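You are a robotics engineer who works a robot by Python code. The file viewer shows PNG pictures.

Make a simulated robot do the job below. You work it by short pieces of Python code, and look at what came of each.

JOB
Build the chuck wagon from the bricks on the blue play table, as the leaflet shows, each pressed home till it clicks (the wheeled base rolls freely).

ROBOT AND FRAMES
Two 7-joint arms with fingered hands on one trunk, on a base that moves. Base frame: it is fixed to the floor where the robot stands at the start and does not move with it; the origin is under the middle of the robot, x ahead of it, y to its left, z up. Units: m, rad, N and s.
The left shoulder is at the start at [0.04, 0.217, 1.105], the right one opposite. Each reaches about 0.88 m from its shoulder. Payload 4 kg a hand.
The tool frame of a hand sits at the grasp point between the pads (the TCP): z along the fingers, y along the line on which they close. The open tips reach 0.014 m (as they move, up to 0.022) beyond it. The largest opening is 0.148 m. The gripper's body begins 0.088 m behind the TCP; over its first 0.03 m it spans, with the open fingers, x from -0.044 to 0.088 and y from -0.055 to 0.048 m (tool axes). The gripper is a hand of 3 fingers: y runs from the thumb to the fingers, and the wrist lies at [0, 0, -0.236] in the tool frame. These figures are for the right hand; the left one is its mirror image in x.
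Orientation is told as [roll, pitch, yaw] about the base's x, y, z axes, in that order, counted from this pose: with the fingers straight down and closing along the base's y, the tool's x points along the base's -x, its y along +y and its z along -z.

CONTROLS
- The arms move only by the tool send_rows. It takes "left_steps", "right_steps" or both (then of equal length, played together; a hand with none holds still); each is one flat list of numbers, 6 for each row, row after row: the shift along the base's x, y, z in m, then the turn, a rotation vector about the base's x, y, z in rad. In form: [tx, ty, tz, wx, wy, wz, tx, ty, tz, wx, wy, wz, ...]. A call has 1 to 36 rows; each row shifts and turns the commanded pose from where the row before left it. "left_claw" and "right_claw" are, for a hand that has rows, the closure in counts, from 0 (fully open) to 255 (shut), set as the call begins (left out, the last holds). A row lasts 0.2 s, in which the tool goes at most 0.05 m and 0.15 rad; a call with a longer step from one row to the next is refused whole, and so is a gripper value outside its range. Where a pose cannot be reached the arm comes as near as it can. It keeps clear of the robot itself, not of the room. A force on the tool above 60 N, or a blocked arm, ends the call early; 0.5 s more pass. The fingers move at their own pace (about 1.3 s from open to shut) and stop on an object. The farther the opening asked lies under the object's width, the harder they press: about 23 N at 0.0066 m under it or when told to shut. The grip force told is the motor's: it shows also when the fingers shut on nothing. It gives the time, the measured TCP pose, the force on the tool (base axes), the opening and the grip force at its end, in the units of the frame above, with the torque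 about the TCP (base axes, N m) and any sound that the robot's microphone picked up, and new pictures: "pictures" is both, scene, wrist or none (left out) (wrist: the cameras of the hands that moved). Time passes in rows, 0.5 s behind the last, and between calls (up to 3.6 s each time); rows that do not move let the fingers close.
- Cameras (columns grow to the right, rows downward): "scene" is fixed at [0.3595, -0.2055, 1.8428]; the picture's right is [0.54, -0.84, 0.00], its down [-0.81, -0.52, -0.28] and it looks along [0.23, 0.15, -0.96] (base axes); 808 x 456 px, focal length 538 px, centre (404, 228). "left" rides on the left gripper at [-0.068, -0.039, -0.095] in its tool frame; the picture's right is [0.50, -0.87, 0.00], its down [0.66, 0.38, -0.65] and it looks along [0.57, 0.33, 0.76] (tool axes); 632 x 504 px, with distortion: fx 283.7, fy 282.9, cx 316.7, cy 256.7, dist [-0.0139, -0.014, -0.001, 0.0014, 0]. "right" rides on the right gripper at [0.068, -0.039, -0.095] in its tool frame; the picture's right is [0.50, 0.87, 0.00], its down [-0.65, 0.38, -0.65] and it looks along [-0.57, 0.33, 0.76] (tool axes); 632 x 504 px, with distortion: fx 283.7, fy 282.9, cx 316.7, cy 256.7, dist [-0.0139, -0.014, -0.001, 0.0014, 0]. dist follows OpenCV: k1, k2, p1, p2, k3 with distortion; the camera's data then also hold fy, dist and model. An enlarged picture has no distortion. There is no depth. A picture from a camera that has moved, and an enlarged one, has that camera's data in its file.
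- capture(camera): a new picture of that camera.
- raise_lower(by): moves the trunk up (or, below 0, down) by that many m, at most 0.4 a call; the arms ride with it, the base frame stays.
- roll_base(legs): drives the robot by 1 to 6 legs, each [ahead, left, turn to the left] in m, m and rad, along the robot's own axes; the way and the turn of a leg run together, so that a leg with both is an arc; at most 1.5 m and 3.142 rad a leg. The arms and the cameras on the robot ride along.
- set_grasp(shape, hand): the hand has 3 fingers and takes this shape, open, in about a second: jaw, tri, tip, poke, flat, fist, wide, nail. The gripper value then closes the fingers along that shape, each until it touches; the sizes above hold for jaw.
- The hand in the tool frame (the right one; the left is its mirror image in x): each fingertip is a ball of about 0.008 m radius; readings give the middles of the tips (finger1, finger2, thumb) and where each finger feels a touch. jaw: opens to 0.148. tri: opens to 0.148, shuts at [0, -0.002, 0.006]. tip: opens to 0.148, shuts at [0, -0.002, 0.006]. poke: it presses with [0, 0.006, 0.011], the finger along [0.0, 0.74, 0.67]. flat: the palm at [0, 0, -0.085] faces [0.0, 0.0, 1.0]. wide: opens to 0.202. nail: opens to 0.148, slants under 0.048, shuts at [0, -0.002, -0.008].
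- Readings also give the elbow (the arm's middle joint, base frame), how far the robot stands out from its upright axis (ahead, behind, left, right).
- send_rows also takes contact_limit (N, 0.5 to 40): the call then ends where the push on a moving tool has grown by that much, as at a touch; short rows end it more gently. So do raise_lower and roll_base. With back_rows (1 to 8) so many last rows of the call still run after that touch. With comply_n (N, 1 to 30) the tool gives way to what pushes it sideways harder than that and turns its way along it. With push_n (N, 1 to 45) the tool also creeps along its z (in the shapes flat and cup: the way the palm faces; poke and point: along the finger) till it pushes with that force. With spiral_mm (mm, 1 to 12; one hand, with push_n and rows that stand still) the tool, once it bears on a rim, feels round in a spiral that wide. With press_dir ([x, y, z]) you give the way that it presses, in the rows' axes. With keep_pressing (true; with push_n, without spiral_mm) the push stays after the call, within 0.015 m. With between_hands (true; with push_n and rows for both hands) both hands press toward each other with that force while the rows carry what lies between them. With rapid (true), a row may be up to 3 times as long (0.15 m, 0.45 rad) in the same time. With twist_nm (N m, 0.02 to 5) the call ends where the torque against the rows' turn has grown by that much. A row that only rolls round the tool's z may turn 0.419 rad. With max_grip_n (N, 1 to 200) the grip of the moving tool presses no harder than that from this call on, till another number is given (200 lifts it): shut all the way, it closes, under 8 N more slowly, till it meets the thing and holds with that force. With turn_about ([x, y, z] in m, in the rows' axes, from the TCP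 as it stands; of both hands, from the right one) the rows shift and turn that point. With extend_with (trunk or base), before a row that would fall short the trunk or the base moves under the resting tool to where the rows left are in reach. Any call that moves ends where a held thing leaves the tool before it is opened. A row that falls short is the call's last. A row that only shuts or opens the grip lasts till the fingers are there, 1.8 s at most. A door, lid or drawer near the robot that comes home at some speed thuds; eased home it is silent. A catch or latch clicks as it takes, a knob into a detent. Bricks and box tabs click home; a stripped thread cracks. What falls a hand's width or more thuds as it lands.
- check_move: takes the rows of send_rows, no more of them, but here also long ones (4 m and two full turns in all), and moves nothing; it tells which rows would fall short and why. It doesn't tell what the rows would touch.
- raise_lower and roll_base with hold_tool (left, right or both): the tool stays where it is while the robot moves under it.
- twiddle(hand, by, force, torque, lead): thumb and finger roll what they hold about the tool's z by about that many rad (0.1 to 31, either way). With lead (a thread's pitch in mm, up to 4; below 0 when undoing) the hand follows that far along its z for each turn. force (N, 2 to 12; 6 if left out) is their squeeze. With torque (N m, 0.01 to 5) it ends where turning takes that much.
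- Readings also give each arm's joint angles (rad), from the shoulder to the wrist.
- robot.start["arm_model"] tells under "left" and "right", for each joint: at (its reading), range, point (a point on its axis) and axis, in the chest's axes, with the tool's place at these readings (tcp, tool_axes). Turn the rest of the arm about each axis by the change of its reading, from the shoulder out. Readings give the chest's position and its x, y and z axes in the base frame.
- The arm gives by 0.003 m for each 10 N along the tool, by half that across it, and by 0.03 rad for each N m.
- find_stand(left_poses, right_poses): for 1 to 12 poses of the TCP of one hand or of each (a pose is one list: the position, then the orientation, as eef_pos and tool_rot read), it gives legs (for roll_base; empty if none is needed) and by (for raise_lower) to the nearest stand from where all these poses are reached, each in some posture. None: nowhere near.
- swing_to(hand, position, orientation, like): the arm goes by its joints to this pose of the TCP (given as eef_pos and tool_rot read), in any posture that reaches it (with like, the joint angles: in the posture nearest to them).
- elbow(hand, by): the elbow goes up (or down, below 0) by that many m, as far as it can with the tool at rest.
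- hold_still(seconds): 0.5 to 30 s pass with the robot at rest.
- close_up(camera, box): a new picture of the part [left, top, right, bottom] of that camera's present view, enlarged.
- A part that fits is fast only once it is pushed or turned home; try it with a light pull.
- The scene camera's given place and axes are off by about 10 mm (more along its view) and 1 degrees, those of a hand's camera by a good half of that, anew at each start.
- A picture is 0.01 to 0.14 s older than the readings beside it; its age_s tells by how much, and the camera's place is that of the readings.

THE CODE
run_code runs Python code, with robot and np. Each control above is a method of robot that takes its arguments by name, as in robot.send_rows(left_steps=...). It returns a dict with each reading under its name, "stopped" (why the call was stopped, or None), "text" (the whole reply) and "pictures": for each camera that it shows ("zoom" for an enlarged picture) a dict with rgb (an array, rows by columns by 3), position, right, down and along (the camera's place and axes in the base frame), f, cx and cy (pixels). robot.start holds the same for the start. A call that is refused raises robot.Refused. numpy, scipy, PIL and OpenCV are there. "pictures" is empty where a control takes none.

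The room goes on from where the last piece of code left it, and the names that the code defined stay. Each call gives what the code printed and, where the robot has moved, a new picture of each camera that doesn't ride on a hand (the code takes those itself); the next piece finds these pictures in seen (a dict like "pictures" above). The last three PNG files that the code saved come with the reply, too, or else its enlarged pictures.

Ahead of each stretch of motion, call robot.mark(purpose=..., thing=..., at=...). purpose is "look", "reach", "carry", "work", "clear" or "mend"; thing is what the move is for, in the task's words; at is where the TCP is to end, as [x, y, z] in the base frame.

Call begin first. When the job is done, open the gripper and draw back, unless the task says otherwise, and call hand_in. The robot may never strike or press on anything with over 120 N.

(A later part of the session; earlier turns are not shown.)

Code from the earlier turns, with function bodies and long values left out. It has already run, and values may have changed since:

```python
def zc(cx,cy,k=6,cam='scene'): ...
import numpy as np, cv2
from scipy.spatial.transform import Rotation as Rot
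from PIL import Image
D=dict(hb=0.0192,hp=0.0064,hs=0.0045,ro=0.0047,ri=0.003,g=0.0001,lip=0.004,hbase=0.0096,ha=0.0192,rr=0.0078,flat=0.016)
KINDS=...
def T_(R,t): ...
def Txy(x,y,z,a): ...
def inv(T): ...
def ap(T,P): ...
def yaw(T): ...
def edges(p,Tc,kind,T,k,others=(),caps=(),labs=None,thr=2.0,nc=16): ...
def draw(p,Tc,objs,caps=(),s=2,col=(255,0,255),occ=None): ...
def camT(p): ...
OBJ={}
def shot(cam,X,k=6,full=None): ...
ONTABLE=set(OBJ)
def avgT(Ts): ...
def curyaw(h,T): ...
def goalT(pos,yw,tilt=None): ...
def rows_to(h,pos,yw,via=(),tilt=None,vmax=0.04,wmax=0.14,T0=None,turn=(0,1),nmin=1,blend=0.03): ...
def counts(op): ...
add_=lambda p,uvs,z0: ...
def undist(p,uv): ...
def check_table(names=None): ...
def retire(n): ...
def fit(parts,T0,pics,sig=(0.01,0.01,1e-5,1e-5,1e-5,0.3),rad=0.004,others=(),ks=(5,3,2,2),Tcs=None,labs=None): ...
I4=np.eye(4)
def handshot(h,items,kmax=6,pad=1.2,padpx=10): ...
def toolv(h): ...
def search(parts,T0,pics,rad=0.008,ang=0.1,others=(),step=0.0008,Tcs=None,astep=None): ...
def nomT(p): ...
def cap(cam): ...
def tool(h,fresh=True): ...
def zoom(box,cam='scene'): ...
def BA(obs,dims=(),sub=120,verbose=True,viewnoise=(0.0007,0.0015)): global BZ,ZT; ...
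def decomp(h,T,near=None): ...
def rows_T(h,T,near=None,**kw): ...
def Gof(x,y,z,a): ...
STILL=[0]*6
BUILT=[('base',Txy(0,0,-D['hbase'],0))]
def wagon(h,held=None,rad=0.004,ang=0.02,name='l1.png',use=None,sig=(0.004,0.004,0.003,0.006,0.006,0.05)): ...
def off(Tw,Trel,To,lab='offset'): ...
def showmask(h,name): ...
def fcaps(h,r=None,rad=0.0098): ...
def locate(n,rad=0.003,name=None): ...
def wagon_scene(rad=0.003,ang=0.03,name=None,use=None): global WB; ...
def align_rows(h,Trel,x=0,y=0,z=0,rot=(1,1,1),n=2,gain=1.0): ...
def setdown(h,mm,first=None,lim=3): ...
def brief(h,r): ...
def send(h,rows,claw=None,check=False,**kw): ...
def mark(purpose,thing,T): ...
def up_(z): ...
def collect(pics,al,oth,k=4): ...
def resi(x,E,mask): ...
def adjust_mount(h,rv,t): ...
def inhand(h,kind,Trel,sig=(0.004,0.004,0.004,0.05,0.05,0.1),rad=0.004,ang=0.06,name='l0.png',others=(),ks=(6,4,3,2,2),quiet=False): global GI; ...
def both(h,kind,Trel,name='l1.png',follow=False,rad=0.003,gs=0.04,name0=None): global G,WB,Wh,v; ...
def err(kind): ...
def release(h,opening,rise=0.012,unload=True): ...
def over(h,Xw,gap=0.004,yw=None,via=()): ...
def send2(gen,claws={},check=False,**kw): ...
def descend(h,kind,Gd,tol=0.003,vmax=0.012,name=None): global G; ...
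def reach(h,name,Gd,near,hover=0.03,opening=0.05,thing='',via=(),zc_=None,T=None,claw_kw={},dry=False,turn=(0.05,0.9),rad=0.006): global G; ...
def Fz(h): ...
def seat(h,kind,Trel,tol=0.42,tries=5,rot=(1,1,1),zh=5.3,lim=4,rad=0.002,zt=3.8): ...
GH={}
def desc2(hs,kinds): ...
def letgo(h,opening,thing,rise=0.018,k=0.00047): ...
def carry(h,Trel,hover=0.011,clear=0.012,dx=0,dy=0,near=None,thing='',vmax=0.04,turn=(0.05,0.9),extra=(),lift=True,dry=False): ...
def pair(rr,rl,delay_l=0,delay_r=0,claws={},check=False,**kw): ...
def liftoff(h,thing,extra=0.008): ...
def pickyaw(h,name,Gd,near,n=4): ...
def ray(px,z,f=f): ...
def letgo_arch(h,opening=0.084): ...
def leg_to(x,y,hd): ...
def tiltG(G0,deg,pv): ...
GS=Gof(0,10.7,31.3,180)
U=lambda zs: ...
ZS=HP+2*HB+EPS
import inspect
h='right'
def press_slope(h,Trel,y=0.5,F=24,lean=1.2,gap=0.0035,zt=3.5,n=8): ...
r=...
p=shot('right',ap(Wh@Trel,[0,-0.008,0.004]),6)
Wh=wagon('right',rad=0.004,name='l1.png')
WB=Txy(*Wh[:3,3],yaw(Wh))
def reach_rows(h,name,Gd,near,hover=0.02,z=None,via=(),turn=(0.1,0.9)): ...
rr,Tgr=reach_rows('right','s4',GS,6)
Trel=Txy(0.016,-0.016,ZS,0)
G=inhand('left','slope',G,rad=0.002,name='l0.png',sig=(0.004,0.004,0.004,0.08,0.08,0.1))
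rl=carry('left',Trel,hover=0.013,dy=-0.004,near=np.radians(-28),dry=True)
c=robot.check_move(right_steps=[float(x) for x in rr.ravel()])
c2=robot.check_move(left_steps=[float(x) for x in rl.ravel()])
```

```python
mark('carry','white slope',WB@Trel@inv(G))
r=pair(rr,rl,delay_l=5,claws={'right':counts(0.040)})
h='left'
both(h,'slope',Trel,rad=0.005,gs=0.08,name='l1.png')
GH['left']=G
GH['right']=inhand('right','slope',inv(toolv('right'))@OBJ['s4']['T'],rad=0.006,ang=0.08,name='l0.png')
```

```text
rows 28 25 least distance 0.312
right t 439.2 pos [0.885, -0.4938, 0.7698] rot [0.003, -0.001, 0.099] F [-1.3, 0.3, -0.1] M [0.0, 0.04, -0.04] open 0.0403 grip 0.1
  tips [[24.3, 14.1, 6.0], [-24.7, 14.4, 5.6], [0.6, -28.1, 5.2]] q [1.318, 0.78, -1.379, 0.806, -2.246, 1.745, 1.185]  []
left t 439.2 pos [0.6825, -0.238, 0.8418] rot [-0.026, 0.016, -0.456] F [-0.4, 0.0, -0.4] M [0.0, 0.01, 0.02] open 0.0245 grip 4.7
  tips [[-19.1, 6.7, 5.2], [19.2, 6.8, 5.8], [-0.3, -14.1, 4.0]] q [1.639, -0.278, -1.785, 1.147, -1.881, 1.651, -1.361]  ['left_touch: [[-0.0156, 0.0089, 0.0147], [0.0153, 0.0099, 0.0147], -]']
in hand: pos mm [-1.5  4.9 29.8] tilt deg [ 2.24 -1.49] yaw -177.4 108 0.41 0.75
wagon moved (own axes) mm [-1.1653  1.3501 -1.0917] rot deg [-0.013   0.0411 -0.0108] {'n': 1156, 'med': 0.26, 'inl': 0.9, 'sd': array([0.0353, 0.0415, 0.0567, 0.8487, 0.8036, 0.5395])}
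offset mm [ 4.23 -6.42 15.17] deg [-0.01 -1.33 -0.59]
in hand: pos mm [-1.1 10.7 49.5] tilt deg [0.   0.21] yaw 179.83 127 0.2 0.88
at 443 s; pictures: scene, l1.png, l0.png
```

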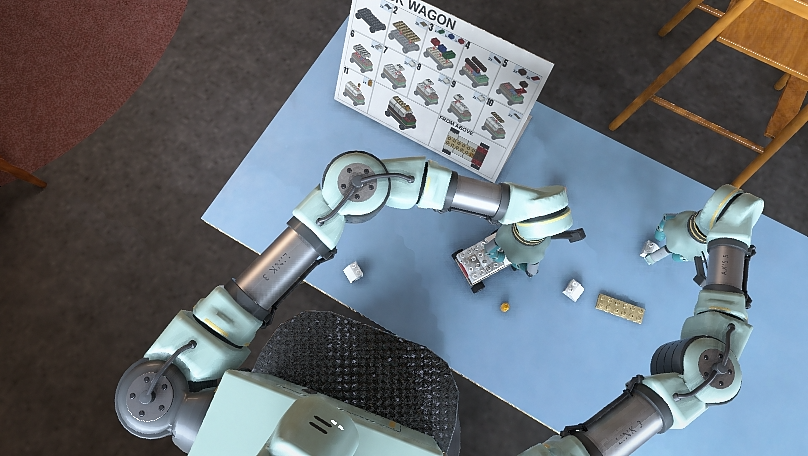

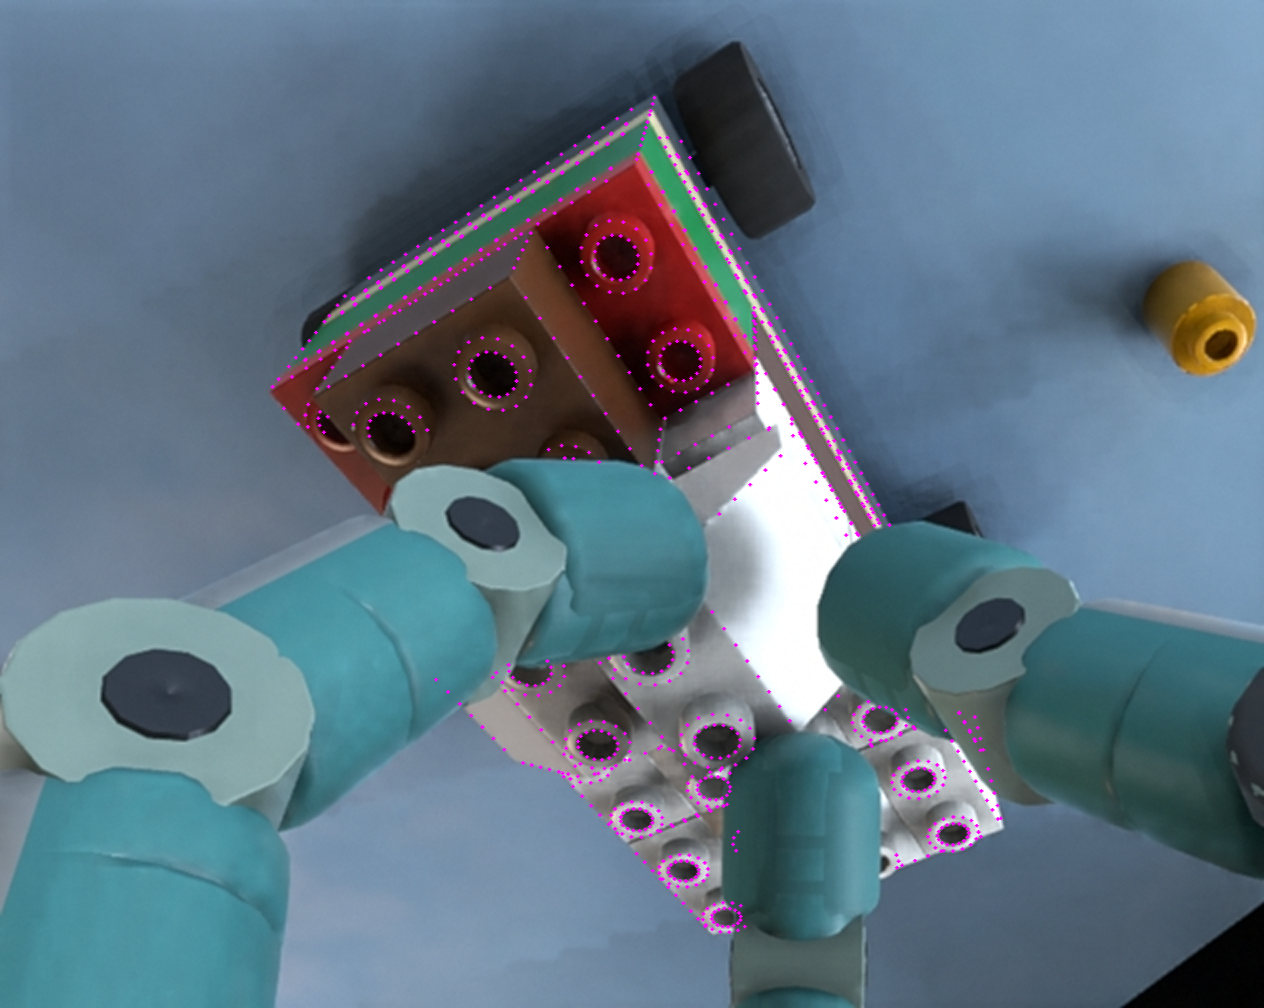

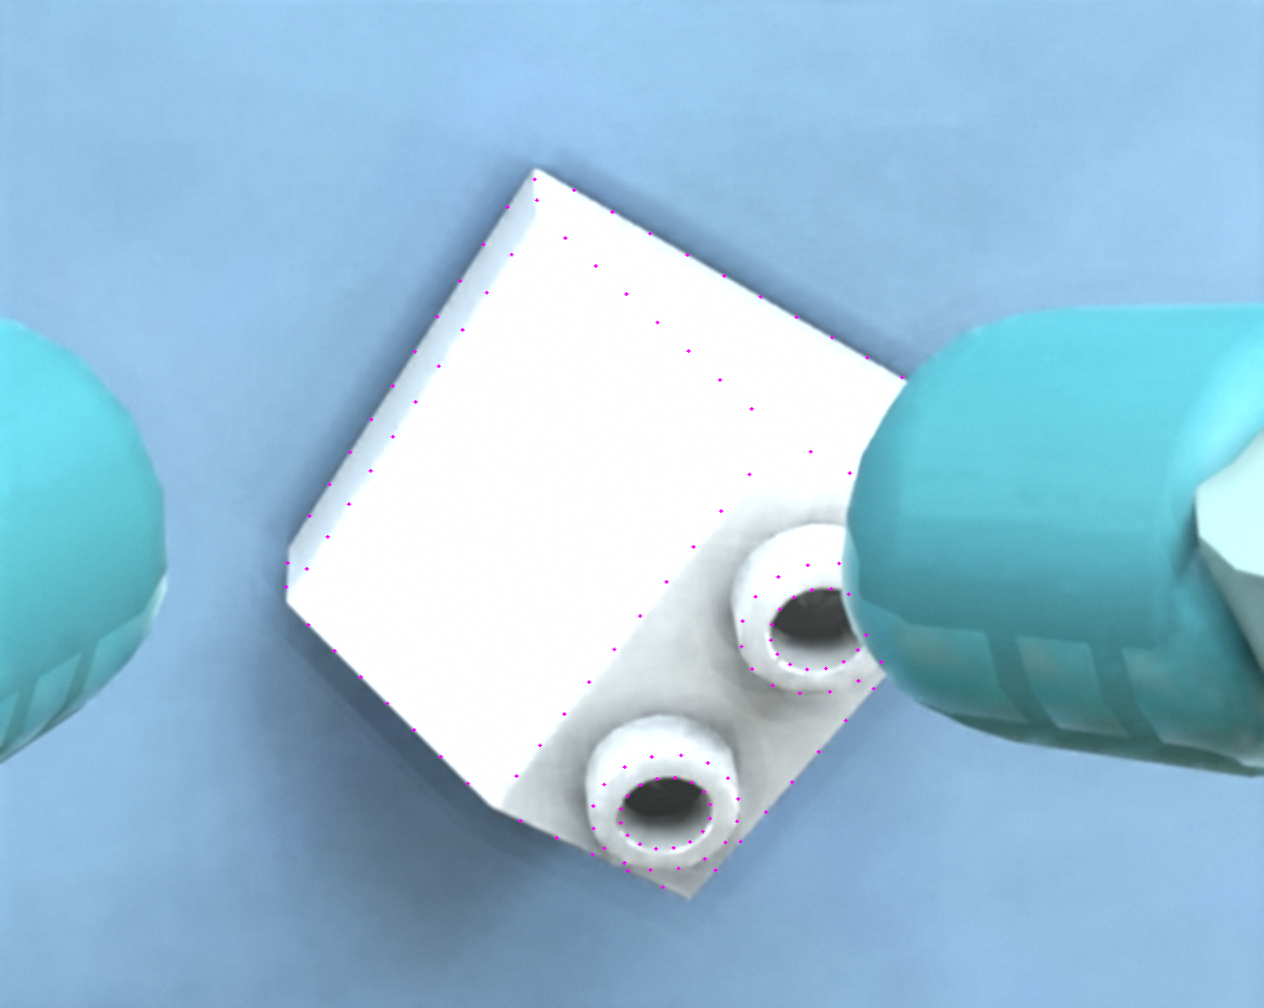

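```python
def Gfrom(p,t,yw):
    z=np.array([np.radians(t[0]),np.radians(t[1]),-1.0]);z/=np.linalg.norm(z)
    x=np.array([np.cos(np.radians(yw)),np.sin(np.radians(yw)),0]);x[2]=-(x[0]*z[0]+x[1]*z[1])/z[2];x/=np.linalg.norm(x)
    return T_(np.c_[x,np.cross(z,x),z],np.array(p)/1000)
G0=Gfrom((0.1,6.0,31.8),(1.21,-1.53),-178.05)
h='left';Tt=toolv(h);oth=[(k,WB@T) for k,T in BUILT[-8:]]
p=handshot(h,[('slope',Tt@G0)],pad=1.25,padpx=14)
Image.fromarray(draw(p,camT(p),[('slope',Tt@G0)],p['caps'],occ=oth)).save('a.png')
G=inhand(h,'slope',G0,name='b.png',rad=0,sig=(0.0005,0.0005,0.0003,0.02,0.02,0.02),ks=(3,2,2),others=oth)
off(Wh,Trel,Tt@G0);off(Wh,Trel,Tt@G)
```

```text
in hand: pos mm [-0.3  6.5 31.6] tilt deg [ 1.4  -3.59] yaw -178.14 99 0.5 0.74
offset mm [ 2.57 -5.4  13.17] deg [-0.01 -0.3   0.04]
offset mm [ 2.92 -4.89 13.36] deg [ 2.06 -0.43  0.13]
at 446 s; pictures: a.png, b.png
```

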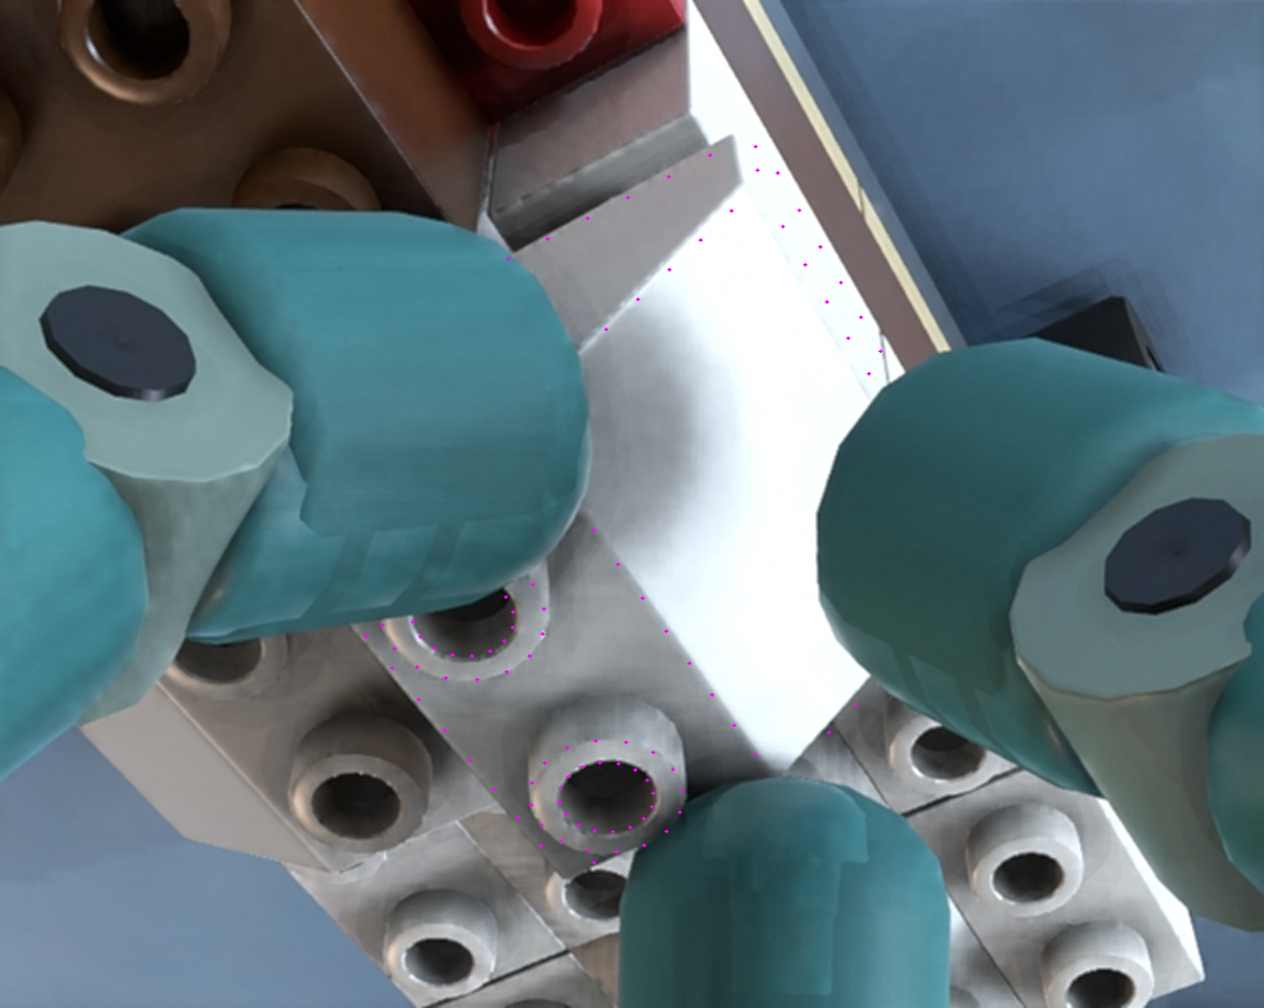

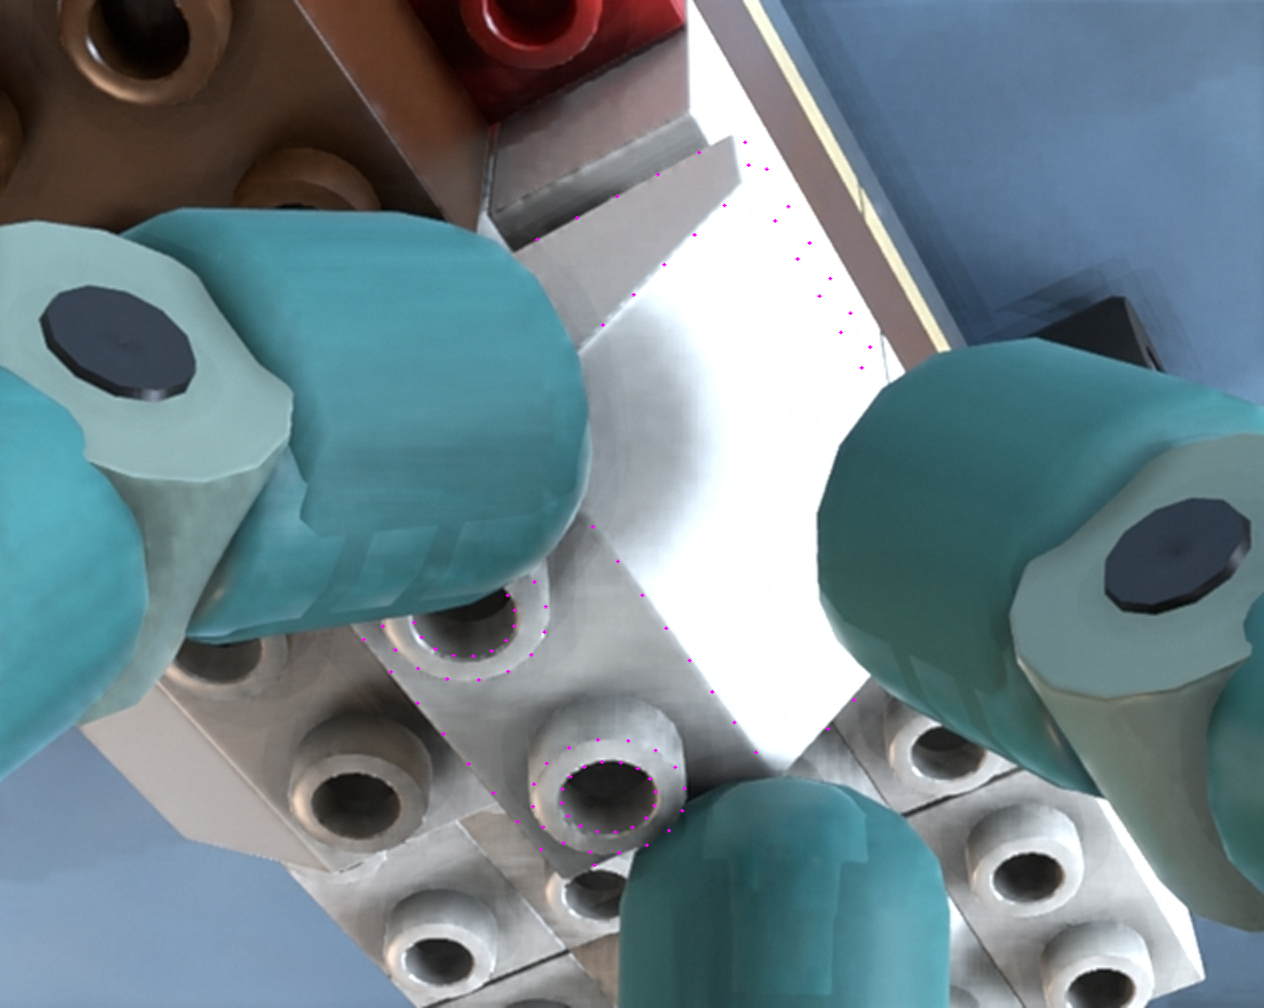

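```python
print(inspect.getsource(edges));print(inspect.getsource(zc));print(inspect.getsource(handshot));print(D, KINDS)
p1=shot('left',ap(Tt@G,[0,-0.013,0.005]),14)
Image.fromarray(p1['rgb']).save('a.png')
p2=shot('left',ap(Tt@G,[0.012,-0.013,0.005]),12)
Image.fromarray(p2['rgb']).save('b.png')
```

```text
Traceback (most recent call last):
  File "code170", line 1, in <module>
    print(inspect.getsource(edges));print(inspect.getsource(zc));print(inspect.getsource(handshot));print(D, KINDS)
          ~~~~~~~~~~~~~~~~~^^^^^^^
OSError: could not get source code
at 446 s; pictures: none, as the robot has not moved
```

```python
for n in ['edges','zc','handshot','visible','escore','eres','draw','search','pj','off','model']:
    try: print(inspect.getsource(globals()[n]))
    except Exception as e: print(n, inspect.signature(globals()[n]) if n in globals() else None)
print(D, KINDS)
p1=shot('left',ap(Tt@G,[0,-0.013,0.005]),14)
Image.fromarray(p1['rgb']).save('a.png')
p2=shot('left',ap(Tt@G,[0.012,-0.013,0.005]),12)
Image.fromarray(p2['rgb']).save('b.png')
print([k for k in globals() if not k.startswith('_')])
```

```text
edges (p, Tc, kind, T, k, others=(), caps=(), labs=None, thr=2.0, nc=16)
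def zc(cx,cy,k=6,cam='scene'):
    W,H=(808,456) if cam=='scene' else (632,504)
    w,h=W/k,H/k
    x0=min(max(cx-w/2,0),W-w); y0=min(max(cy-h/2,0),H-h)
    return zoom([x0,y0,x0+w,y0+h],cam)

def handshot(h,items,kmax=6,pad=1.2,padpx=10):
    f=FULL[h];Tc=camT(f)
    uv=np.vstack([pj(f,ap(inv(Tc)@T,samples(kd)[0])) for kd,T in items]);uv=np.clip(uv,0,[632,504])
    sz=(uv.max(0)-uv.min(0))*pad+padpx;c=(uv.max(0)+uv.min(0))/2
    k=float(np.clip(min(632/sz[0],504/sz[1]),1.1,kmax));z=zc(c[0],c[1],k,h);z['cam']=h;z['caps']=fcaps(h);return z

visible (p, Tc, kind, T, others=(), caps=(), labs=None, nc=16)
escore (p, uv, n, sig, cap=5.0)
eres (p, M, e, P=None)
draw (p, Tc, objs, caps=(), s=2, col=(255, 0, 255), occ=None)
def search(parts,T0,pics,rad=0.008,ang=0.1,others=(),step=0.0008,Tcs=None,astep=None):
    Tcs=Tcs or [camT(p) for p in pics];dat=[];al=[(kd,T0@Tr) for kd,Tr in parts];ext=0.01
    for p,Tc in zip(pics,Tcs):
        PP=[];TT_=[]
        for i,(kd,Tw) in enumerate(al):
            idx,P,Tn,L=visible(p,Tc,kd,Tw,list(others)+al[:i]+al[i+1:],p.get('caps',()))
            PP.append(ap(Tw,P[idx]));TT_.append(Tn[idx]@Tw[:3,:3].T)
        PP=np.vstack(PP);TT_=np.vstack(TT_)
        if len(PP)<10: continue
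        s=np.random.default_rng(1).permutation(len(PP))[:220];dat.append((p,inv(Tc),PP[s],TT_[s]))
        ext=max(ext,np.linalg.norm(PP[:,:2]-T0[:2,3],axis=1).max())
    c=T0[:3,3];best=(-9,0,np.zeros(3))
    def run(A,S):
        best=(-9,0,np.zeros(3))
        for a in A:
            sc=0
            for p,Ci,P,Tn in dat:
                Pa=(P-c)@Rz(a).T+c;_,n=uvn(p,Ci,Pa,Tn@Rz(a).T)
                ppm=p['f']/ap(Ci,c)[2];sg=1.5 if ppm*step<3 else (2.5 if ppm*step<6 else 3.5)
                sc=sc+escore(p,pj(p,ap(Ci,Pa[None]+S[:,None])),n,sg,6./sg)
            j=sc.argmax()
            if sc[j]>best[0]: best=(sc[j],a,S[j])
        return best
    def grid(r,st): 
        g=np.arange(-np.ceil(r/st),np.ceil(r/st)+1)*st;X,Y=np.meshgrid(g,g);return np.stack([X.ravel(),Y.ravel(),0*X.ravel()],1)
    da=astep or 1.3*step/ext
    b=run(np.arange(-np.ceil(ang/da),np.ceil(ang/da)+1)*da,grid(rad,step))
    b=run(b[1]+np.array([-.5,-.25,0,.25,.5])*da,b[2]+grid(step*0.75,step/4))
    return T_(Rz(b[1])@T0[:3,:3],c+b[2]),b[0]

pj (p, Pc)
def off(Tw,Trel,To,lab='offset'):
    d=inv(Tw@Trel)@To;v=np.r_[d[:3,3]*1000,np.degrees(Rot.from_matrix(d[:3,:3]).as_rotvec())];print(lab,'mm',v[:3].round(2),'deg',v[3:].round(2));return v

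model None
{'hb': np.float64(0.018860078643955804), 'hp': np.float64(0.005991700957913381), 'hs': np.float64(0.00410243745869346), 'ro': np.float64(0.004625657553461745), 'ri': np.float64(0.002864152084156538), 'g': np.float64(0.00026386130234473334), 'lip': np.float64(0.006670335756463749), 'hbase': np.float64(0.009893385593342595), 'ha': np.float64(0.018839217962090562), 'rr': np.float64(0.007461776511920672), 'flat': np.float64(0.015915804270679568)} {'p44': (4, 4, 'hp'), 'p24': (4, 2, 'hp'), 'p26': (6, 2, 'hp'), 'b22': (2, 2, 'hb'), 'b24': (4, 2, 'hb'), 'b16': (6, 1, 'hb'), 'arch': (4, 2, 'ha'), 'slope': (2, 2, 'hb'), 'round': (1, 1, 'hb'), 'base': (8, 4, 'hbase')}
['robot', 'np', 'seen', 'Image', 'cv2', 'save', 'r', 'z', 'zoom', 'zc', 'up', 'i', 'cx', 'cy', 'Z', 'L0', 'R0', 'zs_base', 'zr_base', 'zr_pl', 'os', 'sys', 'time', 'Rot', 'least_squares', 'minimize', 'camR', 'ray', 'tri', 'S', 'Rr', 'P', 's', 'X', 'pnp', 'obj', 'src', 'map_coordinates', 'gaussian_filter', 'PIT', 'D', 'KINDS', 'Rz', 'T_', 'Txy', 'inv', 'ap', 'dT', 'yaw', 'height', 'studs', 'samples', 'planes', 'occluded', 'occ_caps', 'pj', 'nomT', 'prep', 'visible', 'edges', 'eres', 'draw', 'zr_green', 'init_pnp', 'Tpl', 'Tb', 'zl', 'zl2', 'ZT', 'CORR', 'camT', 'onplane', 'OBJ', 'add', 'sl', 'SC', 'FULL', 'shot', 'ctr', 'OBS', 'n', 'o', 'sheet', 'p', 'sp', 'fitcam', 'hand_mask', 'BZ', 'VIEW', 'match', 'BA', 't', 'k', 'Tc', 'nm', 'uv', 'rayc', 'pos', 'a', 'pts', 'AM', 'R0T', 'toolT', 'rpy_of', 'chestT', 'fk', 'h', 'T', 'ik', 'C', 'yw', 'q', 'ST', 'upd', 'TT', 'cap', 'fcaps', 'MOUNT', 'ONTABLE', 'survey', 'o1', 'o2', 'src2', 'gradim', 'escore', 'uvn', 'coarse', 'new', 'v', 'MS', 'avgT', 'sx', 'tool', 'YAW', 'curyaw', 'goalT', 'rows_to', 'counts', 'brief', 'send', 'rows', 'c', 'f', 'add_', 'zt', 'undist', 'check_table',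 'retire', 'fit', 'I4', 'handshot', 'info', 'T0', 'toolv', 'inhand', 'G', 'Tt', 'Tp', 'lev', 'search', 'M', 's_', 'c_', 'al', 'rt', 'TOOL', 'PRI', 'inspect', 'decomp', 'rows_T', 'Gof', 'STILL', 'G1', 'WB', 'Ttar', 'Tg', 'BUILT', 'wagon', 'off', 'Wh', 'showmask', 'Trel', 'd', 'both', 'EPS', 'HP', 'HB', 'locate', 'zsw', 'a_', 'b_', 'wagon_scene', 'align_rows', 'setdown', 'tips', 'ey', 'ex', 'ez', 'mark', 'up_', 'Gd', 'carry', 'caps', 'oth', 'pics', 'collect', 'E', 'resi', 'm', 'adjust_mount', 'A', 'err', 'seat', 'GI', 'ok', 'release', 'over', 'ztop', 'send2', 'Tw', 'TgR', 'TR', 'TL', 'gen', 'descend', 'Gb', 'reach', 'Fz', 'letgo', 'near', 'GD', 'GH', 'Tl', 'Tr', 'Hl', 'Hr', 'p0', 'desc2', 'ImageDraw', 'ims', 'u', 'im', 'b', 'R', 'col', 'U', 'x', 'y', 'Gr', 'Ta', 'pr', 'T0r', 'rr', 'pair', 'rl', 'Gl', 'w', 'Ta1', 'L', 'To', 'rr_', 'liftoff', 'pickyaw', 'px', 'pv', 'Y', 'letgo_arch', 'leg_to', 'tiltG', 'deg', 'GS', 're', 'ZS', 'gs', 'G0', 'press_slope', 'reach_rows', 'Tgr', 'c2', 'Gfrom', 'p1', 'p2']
at 448 s; pictures: a.png, b.png
```

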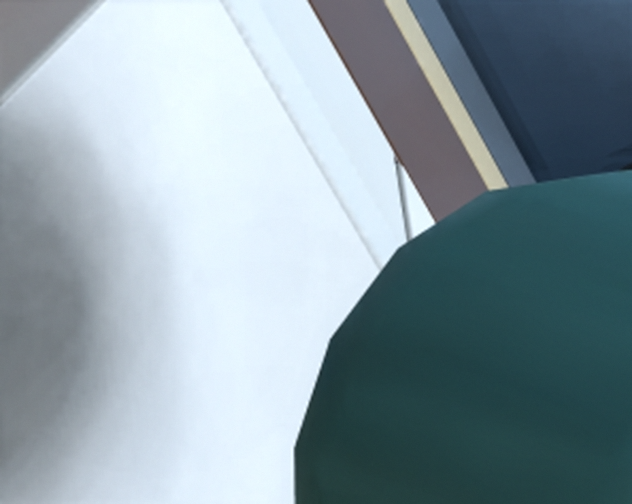

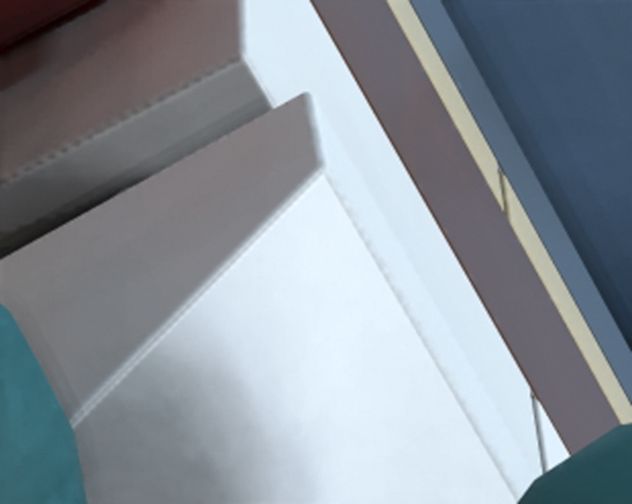

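```python
def slopefit(h,G0,name='l0.png',tilts=(-6,-3,0,3,6),verbose=False):
    global GI
    Tt=toolv(h);oth=[(k,WB@T) for k,T in BUILT[-8:]];sx=1 if h=='left' else -1
    p=handshot(h,[('slope',Tt@G0)],pad=1.25,padpx=14)
    q=shot(h,ap(Tt@G0,[sx*0.012,-0.012,0.005]),11);q['caps']=p['caps']
    best=None
    for a in tilts:
        pv=np.array([0,0.003,0.018]);Rm=Rot.from_rotvec([np.radians(a),0,0]).as_matrix()
        T0=Tt@G0@T_(Rm,pv-Rm@pv)
        T,i1=fit([('slope',I4)],T0,[p],sig=(0.001,0.001,0.0005,0.015,0.015,0.03),rad=0,others=oth,ks=(5,3))
        T,info=fit([('slope',I4)],T,[p,q],sig=(0.003,0.003,0.003,0.08,0.08,0.08),rad=0,others=oth,ks=(6,4,3,2))
        sc=info['n']*info['inl'];Gn=inv(Tt)@T
        if verbose: print(a,(Gn[:3,3]*1000).round(2),np.degrees(Gn[:2,2]).round(2),round(np.degrees(yaw(Gn)),2),info['n'],info['med'],info['inl'])
        if best is None or sc>best[0]: best=(sc,Gn,info)
    _,Gn,GI=best
    print('in hand: pos mm',(Gn[:3,3]*1000).round(1),'tilt deg',np.degrees(Gn[:2,2]).round(2),'yaw',round(np.degrees(yaw(Gn)),2),GI['n'],GI['med'],GI['inl'])
    if name:
        Image.fromarray(np.hstack([draw(x,camT(x),[('slope',Tt@Gn)],x['caps'],occ=oth) for x in (p,q)])).resize((1896,756),Image.LANCZOS).save(name)
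    return Gn
G=slopefit('left',G0,verbose=True)
v=off(Wh,Trel,Tt@G)
```

```text
-6 [-1.04  4.98 30.18] [ 1.54 -1.27] -177.85 118 0.5 0.79
-3 [-1.28  4.96 30.03] [ 1.95 -1.43] -177.7 121 0.49 0.78
0 [-0.29  6.9  31.7 ] [ 1.69 -4.63] -177.62 116 0.4 0.78
3 [ 0.03  7.38 32.12] [ 1.29 -5.38] -178.03 117 0.36 0.78
6 [ 0.03  7.37 32.1 ] [ 1.25 -5.39] -178.02 121 0.4 0.77
in hand: pos mm [-1.3  5.  30. ] tilt deg [ 1.95 -1.43] yaw -177.7 121 0.49 0.78
offset mm [ 4.01 -6.35 14.95] deg [-0.08 -1.05 -0.29]
at 451 s; pictures: l0.png
```

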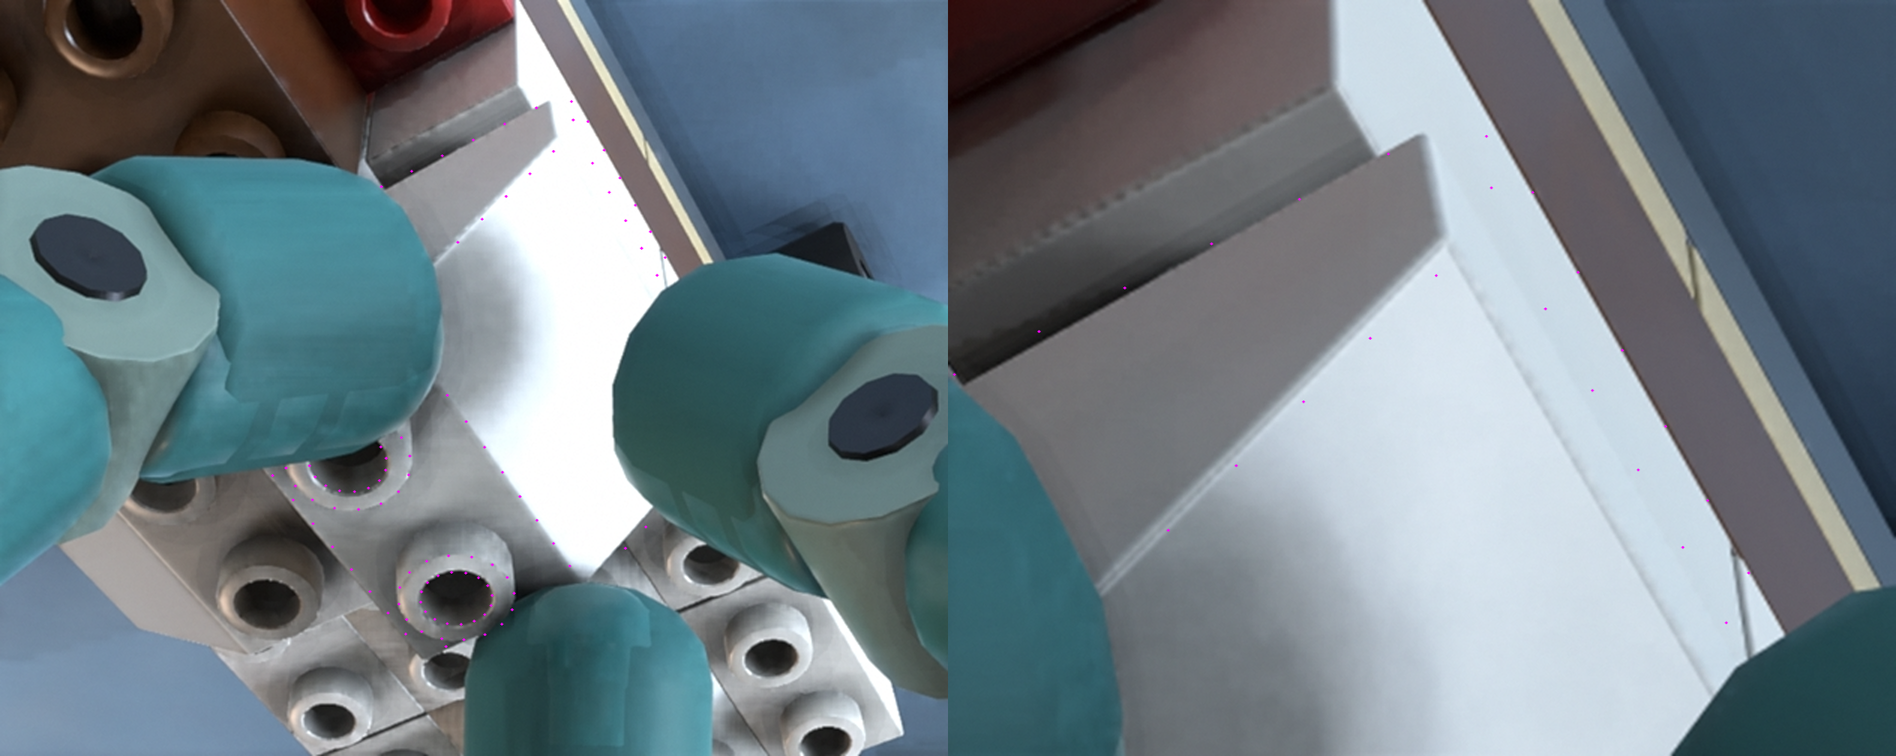

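```python
src=inspect.getsource(slopefit).replace("sc=info['n']*info['inl'];Gn=inv(Tt)@T","Gn=inv(Tt)@T;sc=info['n']*info['inl']-wp*1000*np.linalg.norm(ap(Gn,pv)-ap(G0,pv))").replace("verbose=False):","verbose=False,wp=10):")
exec(src)
G=slopefit('left',G0,verbose=True);GH['left']=G
v=off(Wh,Trel,Tt@G)
```

```text
-6 [-1.05  4.98 30.19] [ 1.61 -1.25] -177.84 116 0.49 0.79
-3 [-1.31  4.95 30.  ] [ 2.01 -1.42] -177.67 120 0.48 0.81
0 [-0.3   6.9  31.69] [ 1.74 -4.62] -177.62 116 0.4 0.78
3 [ 0.04  7.38 32.14] [ 1.28 -5.35] -178.05 120 0.41 0.78
6 [ 0.04  7.38 32.13] [ 1.3  -5.34] -178.04 121 0.4 0.78
in hand: pos mm [ 0.   7.4 32.1] tilt deg [ 1.3  -5.34] yaw -178.04 121 0.4 0.78
offset mm [ 2.58 -4.03 12.8 ] deg [ 3.82 -0.27  0.03]
at 453 s; pictures: l0.png
```

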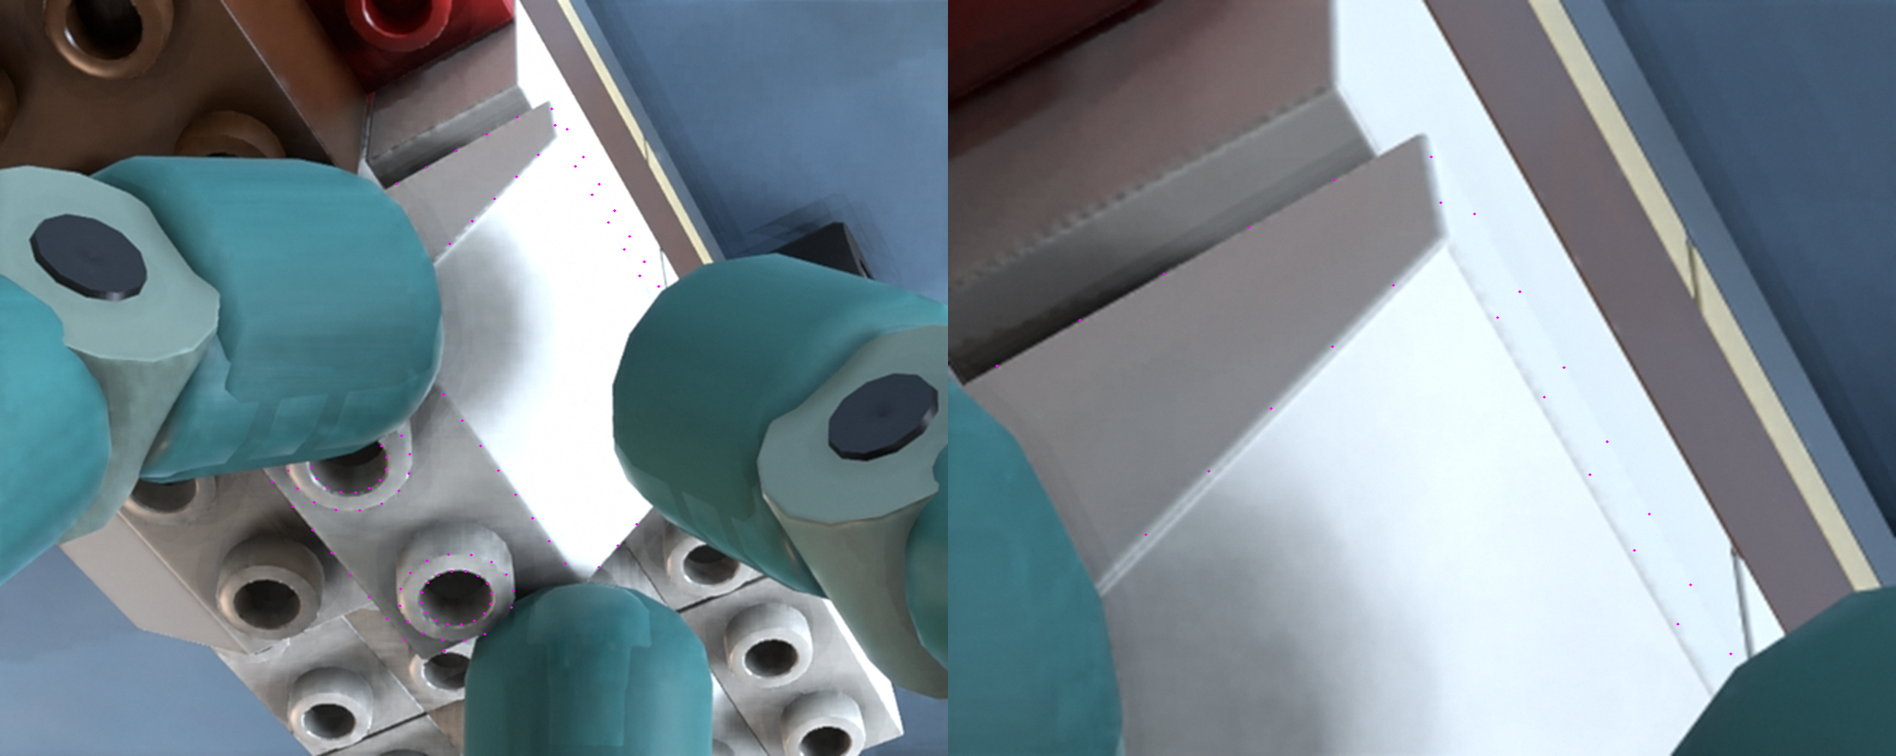

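```python
def sboth(h,Trel,rad=0.002,tilts=(-2.5,0,2.5),wp=10):
    global G,Wh,WB,v
    G=slopefit(h,G,tilts=tilts,wp=wp);GH[h]=G
    Wh=wagon(h,('slope',G),rad=rad,name='l1.png',sig=(0.004,0.004,0.003,0.004,0.004,0.05));WB=Txy(*Wh[:3,3],yaw(Wh))
    v=off(Wh,Trel,toolv(h)@G)
h='left'
Tp4=toolv('right')@GH['right'];Tp4=Txy(*Tp4[:3,3],yaw(Tp4))
rr=rows_T('right',Tp4@inv(GS),vmax=0.008)
rl=align_rows(h,Trel,0,-0.6,5.6,rot=(0.9,0.7,1),n=max(3,len(rr)))
mark('carry','white slope',Wh@Trel@inv(G))
r=pair(rr,np.array(rl))
GH['right']=inhand('right','slope',inv(toolv('right'))@Tp4,name='a.png')
sboth(h,Trel)
```

```text
rows 3 3 least distance 0.339
right t 456.6 pos [0.8864, -0.4952, 0.7519] rot [-0.003, 0.001, 0.105] F [0.4, 0.8, 0.4] M [0.02, 0.02, -0.05] open 0.0403 grip 0.0
  tips [[24.3, 14.1, 6.0], [-24.7, 14.4, 5.6], [0.6, -28.1, 5.2]] q [1.288, 0.757, -1.37, 0.761, -2.239, 1.707, 1.175]  []
left t 456.6 pos [0.6826, -0.2318, 0.8353] rot [-0.085, 0.026, -0.457] F [-0.1, -0.2, -0.3] M [-0.03, -0.04, 0.0] open 0.0245 grip 4.3
  tips [[-19.1, 6.7, 5.2], [19.2, 6.8, 5.8], [-0.3, -14.1, 4.0]] q [1.609, -0.236, -1.766, 1.155, -1.861, 1.628, -1.386]  ['left_touch: [[-0.0164, 0.0094, 0.0141], [0.0163, 0.0104, 0.0145], -]']
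in hand: pos mm [-0.  10.9 31.3] tilt deg [0.05 0.06] yaw -179.75 149 0.24 0.88
in hand: pos mm [ 0.   7.3 32. ] tilt deg [ 1.25 -5.28] yaw -178.09 136 0.36 0.83
wagon moved (own axes) mm [ 0.1203 -0.5193 -0.0246] rot deg [ 0.0151  0.1194 -0.0185] {'n': 1162, 'med': 0.28, 'inl': 0.89, 'sd': array([0.0347, 0.0405, 0.0542, 0.8429, 0.7546, 0.5223])}
offset mm [-0.57  0.27  6.32] deg [0.41 0.11 0.07]
at 461 s; pictures: scene, a.png, l0.png, l1.png
```

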